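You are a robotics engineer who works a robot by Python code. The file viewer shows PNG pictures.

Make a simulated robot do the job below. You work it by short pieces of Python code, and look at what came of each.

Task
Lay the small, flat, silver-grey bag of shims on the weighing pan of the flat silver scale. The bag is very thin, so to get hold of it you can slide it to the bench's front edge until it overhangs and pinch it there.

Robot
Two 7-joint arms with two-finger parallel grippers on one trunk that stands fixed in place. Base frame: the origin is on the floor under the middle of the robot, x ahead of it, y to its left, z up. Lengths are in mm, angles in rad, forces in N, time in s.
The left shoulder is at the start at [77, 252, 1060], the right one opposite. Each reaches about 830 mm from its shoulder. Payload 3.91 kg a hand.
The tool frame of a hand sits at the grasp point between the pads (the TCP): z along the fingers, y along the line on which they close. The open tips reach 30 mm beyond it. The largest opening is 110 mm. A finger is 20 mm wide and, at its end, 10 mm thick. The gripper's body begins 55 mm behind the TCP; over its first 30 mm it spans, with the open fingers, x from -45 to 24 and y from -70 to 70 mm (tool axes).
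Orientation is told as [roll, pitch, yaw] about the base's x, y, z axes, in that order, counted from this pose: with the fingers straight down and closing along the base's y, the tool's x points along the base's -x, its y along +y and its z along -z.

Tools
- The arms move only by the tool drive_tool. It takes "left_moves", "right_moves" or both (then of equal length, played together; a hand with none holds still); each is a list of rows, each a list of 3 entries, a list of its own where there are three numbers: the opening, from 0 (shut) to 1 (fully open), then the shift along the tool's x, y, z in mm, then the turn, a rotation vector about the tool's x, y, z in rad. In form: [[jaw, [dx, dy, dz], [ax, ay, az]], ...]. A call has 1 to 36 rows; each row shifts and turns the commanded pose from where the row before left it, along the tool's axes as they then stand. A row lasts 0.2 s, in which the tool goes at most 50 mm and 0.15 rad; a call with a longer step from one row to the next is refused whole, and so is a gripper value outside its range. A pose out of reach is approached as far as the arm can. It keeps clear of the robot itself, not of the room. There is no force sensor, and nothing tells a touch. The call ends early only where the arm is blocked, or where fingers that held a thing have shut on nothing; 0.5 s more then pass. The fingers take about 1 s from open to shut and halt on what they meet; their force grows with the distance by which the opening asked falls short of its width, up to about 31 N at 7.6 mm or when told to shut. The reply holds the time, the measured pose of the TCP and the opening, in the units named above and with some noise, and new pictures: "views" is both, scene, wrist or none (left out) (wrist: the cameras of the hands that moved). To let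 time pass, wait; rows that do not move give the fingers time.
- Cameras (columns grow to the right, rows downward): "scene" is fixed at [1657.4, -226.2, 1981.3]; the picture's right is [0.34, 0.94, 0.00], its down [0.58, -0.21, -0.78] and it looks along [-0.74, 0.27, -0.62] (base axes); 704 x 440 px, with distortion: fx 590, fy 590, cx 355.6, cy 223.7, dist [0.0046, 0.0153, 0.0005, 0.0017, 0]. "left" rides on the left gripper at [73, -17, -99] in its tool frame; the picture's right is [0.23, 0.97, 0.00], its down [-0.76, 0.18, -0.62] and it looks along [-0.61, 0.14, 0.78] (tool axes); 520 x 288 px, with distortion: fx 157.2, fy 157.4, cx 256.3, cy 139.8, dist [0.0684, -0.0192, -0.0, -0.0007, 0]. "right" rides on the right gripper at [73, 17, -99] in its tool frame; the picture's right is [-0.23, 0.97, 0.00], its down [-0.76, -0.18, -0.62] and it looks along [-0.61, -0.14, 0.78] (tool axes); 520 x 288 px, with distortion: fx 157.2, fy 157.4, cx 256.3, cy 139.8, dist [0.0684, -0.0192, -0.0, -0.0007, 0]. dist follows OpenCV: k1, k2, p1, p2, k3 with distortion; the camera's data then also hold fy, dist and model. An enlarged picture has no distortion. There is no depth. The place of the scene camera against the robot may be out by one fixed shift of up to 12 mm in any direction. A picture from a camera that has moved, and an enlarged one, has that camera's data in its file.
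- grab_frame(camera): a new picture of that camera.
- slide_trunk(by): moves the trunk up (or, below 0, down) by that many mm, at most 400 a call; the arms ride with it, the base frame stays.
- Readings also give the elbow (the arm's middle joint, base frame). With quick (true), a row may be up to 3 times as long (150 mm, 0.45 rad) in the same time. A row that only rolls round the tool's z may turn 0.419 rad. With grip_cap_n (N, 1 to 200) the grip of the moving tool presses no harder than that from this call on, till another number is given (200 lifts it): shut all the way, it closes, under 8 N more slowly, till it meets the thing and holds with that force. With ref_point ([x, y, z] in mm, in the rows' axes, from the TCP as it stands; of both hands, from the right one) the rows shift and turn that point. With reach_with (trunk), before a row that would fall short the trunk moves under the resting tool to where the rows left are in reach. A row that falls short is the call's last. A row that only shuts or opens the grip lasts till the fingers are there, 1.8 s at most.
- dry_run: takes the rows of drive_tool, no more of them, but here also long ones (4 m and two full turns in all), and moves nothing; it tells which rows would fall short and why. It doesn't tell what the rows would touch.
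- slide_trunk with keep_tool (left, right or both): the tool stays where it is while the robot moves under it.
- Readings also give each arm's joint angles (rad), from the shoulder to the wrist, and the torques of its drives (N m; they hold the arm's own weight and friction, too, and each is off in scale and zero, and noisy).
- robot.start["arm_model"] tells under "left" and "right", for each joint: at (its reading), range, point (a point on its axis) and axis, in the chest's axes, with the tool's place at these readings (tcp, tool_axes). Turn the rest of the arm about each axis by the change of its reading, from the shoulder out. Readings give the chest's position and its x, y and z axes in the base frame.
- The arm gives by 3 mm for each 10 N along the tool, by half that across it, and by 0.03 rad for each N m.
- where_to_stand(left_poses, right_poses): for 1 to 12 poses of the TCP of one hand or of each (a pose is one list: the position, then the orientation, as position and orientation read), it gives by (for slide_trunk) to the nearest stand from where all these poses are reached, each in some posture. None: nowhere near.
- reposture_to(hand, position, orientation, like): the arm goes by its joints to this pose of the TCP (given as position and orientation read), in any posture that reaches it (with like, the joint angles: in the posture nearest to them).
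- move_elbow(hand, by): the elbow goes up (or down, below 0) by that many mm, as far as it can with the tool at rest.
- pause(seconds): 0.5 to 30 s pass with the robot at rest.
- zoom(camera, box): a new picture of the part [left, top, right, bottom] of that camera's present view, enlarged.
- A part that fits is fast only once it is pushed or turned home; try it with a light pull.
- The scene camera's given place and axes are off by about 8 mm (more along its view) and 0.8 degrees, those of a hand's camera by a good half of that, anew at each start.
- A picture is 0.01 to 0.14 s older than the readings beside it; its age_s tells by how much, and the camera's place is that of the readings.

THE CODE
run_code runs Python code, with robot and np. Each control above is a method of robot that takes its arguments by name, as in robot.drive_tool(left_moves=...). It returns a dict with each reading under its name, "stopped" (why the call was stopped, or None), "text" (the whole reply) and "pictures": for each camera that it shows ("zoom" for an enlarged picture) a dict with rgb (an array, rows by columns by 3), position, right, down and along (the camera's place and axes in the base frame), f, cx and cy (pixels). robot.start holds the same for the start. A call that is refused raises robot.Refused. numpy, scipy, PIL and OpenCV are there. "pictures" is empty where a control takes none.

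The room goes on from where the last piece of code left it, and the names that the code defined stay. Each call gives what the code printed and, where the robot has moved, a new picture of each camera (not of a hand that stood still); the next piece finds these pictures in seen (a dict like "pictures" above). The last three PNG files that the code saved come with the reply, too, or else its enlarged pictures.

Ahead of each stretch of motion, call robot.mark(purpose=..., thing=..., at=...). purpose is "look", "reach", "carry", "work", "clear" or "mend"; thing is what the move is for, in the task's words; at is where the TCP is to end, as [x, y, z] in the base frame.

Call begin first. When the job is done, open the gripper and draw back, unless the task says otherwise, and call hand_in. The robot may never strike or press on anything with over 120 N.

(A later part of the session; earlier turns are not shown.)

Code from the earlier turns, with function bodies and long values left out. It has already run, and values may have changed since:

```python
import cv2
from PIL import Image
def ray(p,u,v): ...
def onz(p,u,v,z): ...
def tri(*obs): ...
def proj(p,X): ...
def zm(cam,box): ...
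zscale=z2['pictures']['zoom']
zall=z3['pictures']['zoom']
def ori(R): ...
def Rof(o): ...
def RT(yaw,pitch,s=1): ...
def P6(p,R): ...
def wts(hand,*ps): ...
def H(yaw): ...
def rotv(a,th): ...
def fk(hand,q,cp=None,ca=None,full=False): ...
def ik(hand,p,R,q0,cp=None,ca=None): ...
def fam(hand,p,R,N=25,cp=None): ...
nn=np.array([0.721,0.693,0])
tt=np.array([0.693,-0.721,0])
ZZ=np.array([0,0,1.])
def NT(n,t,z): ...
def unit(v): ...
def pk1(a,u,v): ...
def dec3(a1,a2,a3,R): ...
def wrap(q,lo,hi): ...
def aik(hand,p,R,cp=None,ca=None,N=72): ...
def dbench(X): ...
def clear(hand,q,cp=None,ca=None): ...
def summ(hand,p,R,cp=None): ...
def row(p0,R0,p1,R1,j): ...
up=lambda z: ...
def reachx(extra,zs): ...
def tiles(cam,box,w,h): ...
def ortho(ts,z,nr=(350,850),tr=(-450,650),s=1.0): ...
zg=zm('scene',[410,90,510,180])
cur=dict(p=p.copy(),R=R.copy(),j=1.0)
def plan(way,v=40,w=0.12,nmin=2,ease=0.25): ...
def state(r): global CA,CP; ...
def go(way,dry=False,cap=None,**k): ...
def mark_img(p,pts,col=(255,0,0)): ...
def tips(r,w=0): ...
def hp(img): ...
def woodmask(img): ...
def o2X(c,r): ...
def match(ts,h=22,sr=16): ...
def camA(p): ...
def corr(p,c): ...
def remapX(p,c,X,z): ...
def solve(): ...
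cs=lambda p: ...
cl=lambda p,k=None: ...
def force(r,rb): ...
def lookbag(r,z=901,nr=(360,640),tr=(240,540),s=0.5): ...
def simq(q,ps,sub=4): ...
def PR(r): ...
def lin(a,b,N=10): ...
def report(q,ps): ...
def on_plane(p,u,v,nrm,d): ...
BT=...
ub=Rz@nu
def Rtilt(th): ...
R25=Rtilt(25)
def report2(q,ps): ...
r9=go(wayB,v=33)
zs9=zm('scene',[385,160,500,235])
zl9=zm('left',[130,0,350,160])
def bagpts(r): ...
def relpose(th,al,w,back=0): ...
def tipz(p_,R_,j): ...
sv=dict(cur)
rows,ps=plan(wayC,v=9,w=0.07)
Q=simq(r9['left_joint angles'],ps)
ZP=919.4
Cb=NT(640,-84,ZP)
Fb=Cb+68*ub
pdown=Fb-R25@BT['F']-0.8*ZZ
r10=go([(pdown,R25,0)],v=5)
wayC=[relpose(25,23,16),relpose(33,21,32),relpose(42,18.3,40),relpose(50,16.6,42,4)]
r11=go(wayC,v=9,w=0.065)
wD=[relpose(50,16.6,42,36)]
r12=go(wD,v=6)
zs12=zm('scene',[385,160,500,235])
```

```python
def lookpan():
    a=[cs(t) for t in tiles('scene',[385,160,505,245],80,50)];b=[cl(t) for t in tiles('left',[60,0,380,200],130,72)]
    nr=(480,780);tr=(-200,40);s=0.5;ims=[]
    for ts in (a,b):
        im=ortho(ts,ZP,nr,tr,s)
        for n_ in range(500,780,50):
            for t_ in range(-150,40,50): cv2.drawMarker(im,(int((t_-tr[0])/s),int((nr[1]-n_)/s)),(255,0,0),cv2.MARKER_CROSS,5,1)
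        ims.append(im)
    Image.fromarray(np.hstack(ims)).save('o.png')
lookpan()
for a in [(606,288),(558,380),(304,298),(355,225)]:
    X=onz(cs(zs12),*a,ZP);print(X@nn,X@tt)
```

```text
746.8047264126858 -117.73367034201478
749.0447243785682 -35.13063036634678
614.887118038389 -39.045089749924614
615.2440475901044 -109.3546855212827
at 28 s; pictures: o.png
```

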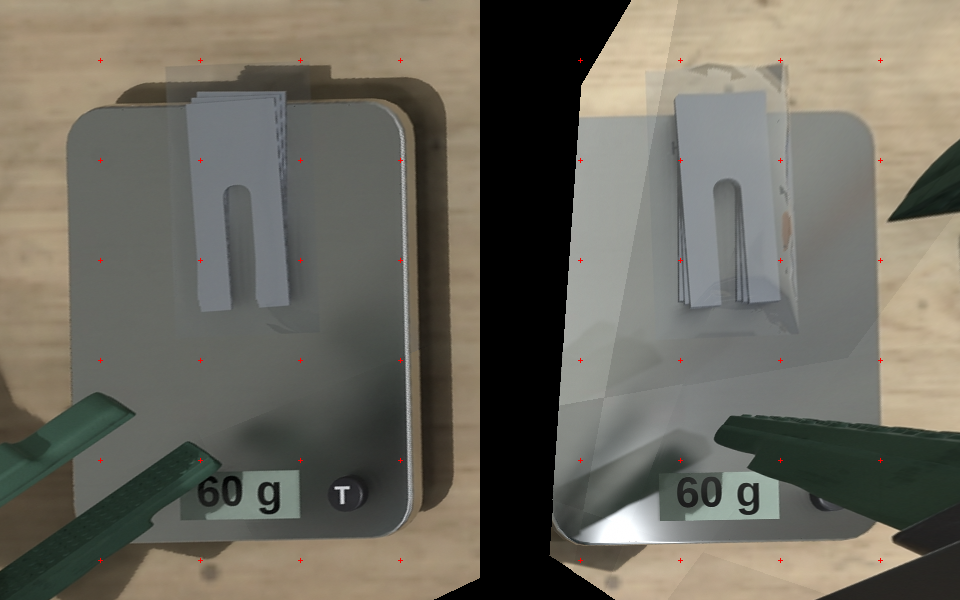

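```python
R50=Rtilt(50);j=cur['j']
TC=min([np.array([x,-55*j-10,30.]) for x in (-10,10)],key=lambda a:(R50@a)[2]);print(TC)
pt=NT(660,-80,ZP+5.2-1.6)-R50@TC
robot.mark(purpose='mend',thing='bag of shims',at=pt.tolist())
p0=cur['p']
wE=[(p0+0.3*(pt-p0)+[0,0,13],R50,j),(pt-8*ub+[0,0,12],R50,j),(pt,R50,j)]
rows,ps=plan(wE,v=16)
print([(round((a[0]+R50@TC)@nn),round(tipz(*a)-ZP,1)) for a in ps])
r13=go(wE,v=16);force(r13,r12)
print('tip over pan',tipz(*PR(r13),r13['left_grip_width']/110)-ZP)
zs13=zm('scene',[385,160,500,235]);zl13=zm('left',[130,20,350,180])
```

```text
[ 10. -31.  30.]
[(558, np.float64(3.6)), (563, np.float64(6.6)), (574, np.float64(12.9)), (588, np.float64(16.6)), (604, np.float64(16.6)), (620, np.float64(16.4)), (636, np.float64(16.2)), (650, np.float64(15.7)), (657, np.float64(9.7)), (660, np.float64(3.6))]
9 rows
stopped None t 30.0 TCP [423.6 517.2 968.3] n,t 663.8 -79.3 err [ 1.1 -0.7  1.2] rot err [-0.007 -0.005  0.001] grip 41.5
 q [0.405, 1.728, -0.682, 2.075, 0.525, -0.579, 0.166] tau [4.93, 9.09, 8.35, -0.75, -0.17, 0.15, 0.08] elbow [49.7, 585.7, 1263.8] chest [  10.4    0.9 1232.9]
dtau [ 0.64  0.17  0.2  -0.75  0.28  0.07  0.04] F on tool [-1.442 -0.46   1.221]
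tip over pan 4.898590786550244
at 30 s; pictures: scene, left, 435_zoom.png, 436_zoom.png
```

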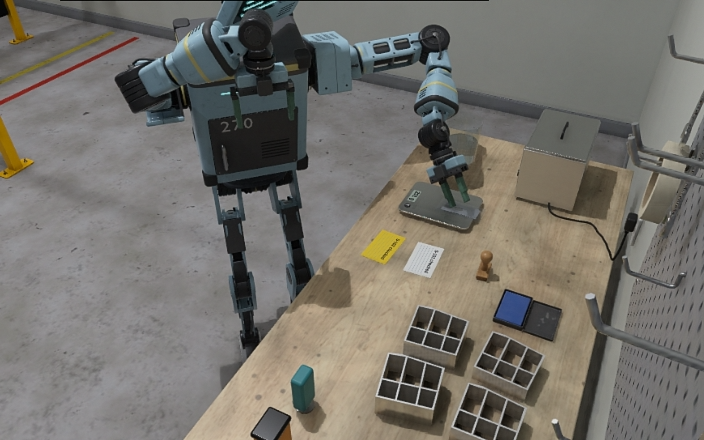

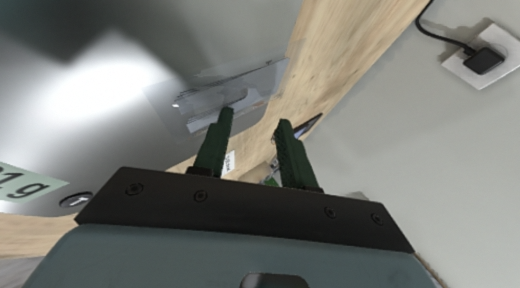

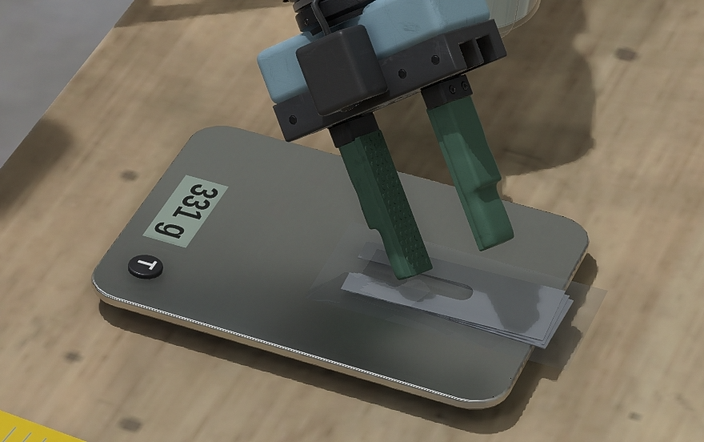

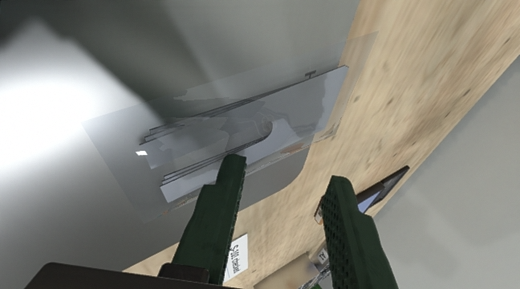

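```python
pt2=pt+NT(-48,-3,-0.3)
robot.mark(purpose='mend',thing='bag of shims',at=pt2.tolist())
r14=go([(pt2,R50,j)],v=9)
lookpan()
pf=np.array([400,430,1080.]);wF=[(pt2+[0,0,25],R50,j),(pf,RT(0,50),0.7)]
rows,ps=plan(wF);_=report2(r14['left_joint angles'],ps);go(wF,dry=True)
```

```text
7 rows
stopped None t 31.8 TCP [386.9 486.  968.8] n,t 615.8 -82.3 err [ 1.1 -0.8  2. ] rot err [-0.007 -0.003  0.003] grip 41.5
 q [0.459, 1.799, -0.817, 2.248, 0.328, -0.649, 0.394] tau [4.51, 9.08, 7.67, 0.07, -0.21, 0.22, 0.12] elbow [40.1, 579.9, 1285.7] chest [  10.6    1.1 1232.8]
[386. 487. 967.] bag z 865 body z 955 cam z 1004 [ 0.46  1.8  -0.81  2.25  0.34 -0.65  0.39] elbow [  39.  582. 1286.] clear 204 glass 150
[386. 487. 981.] bag z 879 body z 969 cam z 1018 [ 0.46  1.84 -0.79  2.27  0.39 -0.64  0.38] elbow [  37.  580. 1299.] clear 218 glass 161
[ 386.  486. 1003.] bag z 901 body z 992 cam z 1040 [ 0.47  1.9  -0.76  2.29  0.46 -0.62  0.35] elbow [  33.  574. 1319.] clear 240 glass 178
[ 387.  483. 1025.] bag z 923 body z 1014 cam z 1064 [ 0.45  1.97 -0.7   2.31  0.54 -0.59  0.3 ] elbow [  31.  567. 1341.] clear 262 glass 197
[ 389.  475. 1045.] bag z 942 body z 1034 cam z 1086 [ 0.42  2.04 -0.64  2.33  0.62 -0.55  0.24] elbow [  32.  558. 1364.] clear 283 glass 217
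[ 391.  465. 1062.] bag z 958 body z 1052 cam z 1107 [ 0.37  2.11 -0.57  2.34  0.68 -0.5   0.15] elbow [  37.  546. 1388.] clear 301 glass 236
[ 395.  451. 1074.] bag z 969 body z 1066 cam z 1125 [ 0.31  2.2  -0.5   2.34  0.72 -0.43  0.07] elbow [  48.  531. 1412.] clear 315 glass 254
[ 398.  437. 1079.] bag z 973 body z 1075 cam z 1137 [ 0.24  2.27 -0.44  2.35  0.74 -0.36 -0.  ] elbow [  61.  516. 1431.] clear 323 glass 268
[ 400.  430. 1080.] bag z 973 body z 1077 cam z 1141 [ 0.2   2.3  -0.42  2.34  0.74 -0.34 -0.04] elbow [  69.  509. 1438.] clear 325 glass 274
8 rows; dry: every row is in reach
at 32 s; pictures: scene, left, o.png
```

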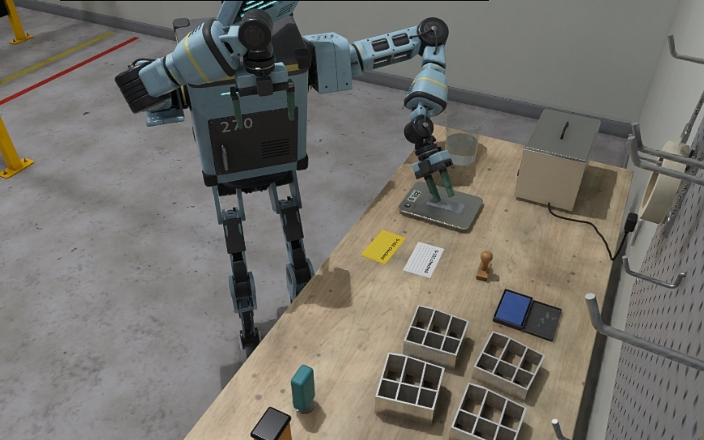

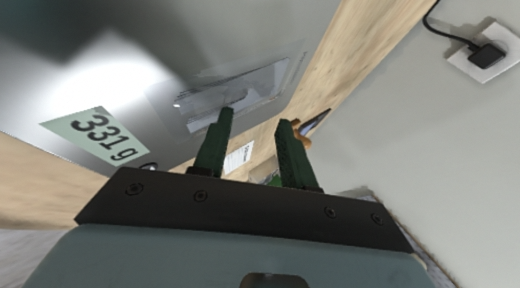

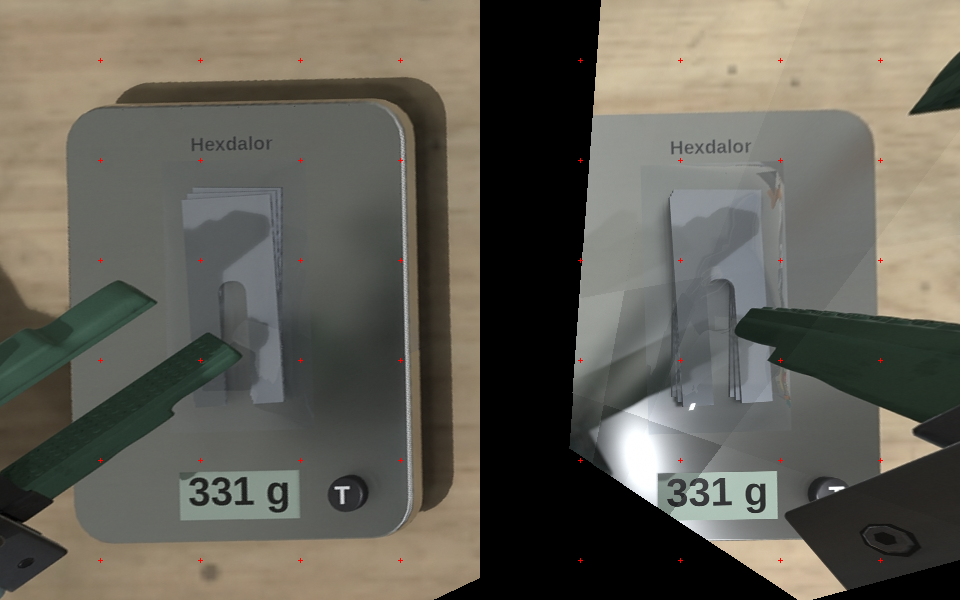

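```python
pf=pt2+[0,-10,140]
robot.mark(purpose='clear',thing='bag of shims',at=pf.tolist())
r15=go([(pt2+[0,0,25],R50,j),(pf,R50,1.0)])
lookpan()
zend=zm('scene',[150,120,560,440])
Image.fromarray(np.vstack([zall['rgb'],zend['rgb']])).save('a.png')
Image.fromarray(np.vstack([zg['rgb'],zm('scene',[410,90,510,180])['rgb']])).save('b.png')
```

```text
5 rows
stopped None t 33.2 TCP [ 385.3  476.9 1104.9] n,t 608.3 -76.8 err [-0.5  0.1 -1.9] rot err [-0.001  0.001 -0.002] grip 109.6
 q [0.464, 2.229, -0.578, 2.358, 0.841, -0.485, 0.278] tau [4.77, 7.42, 8.14, -3.59, -0.42, 0.17, 0.09] elbow [16.5, 528.3, 1420.1] chest [  10.8    1.4 1232.8]
at 33 s; pictures: scene, left, o.png, a.png, b.png
```

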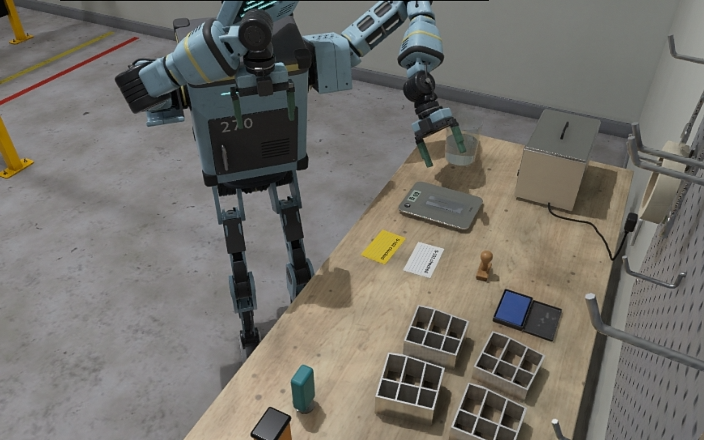

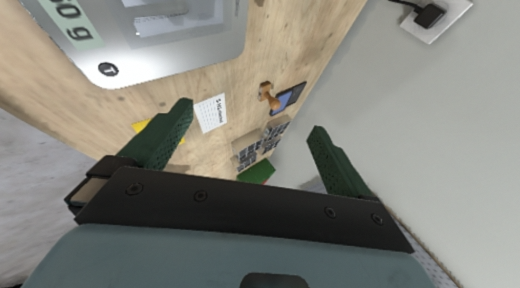

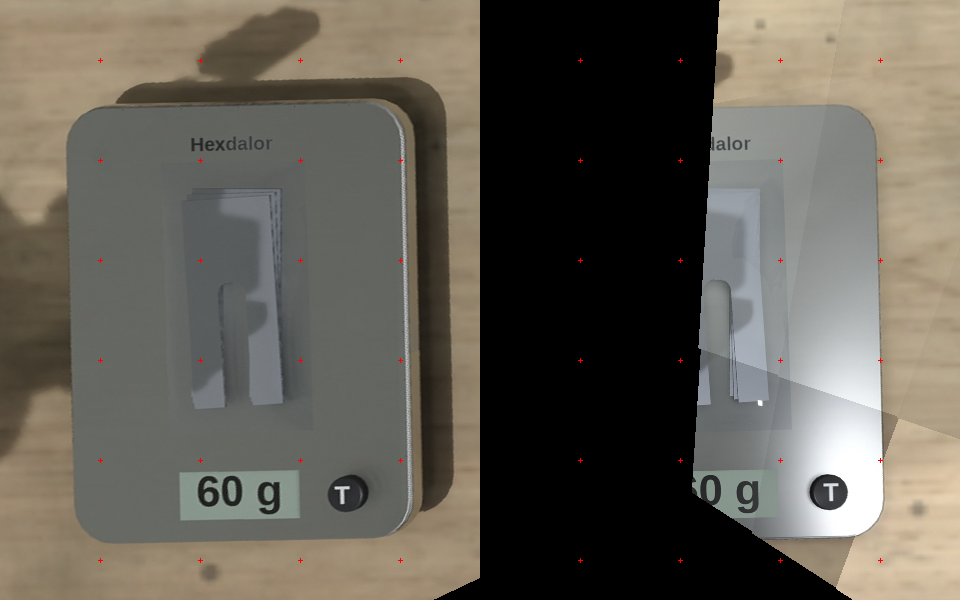

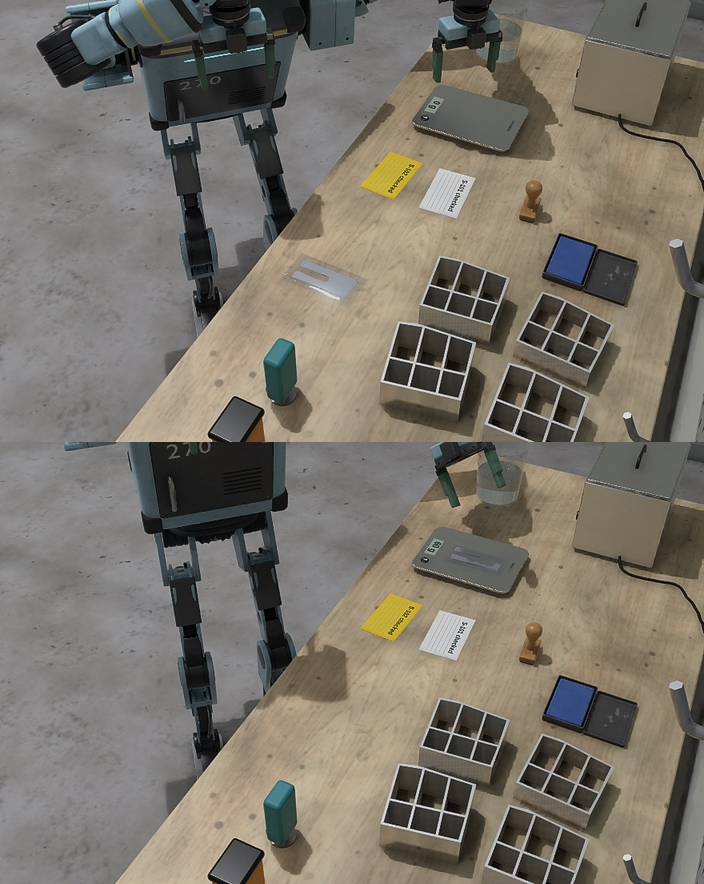

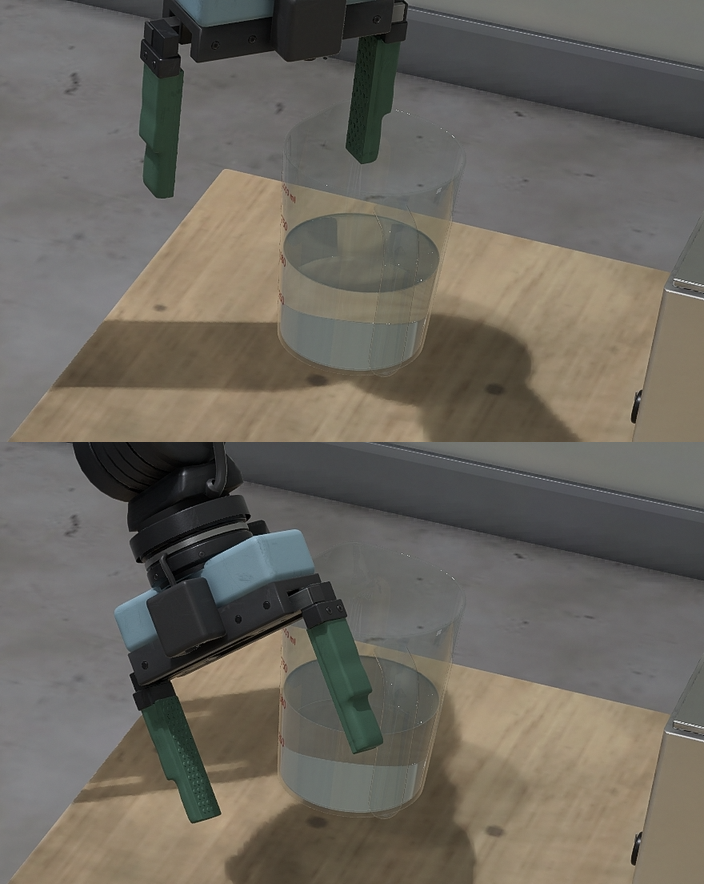

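Request:
hand_in()

```text
Handed in.
```

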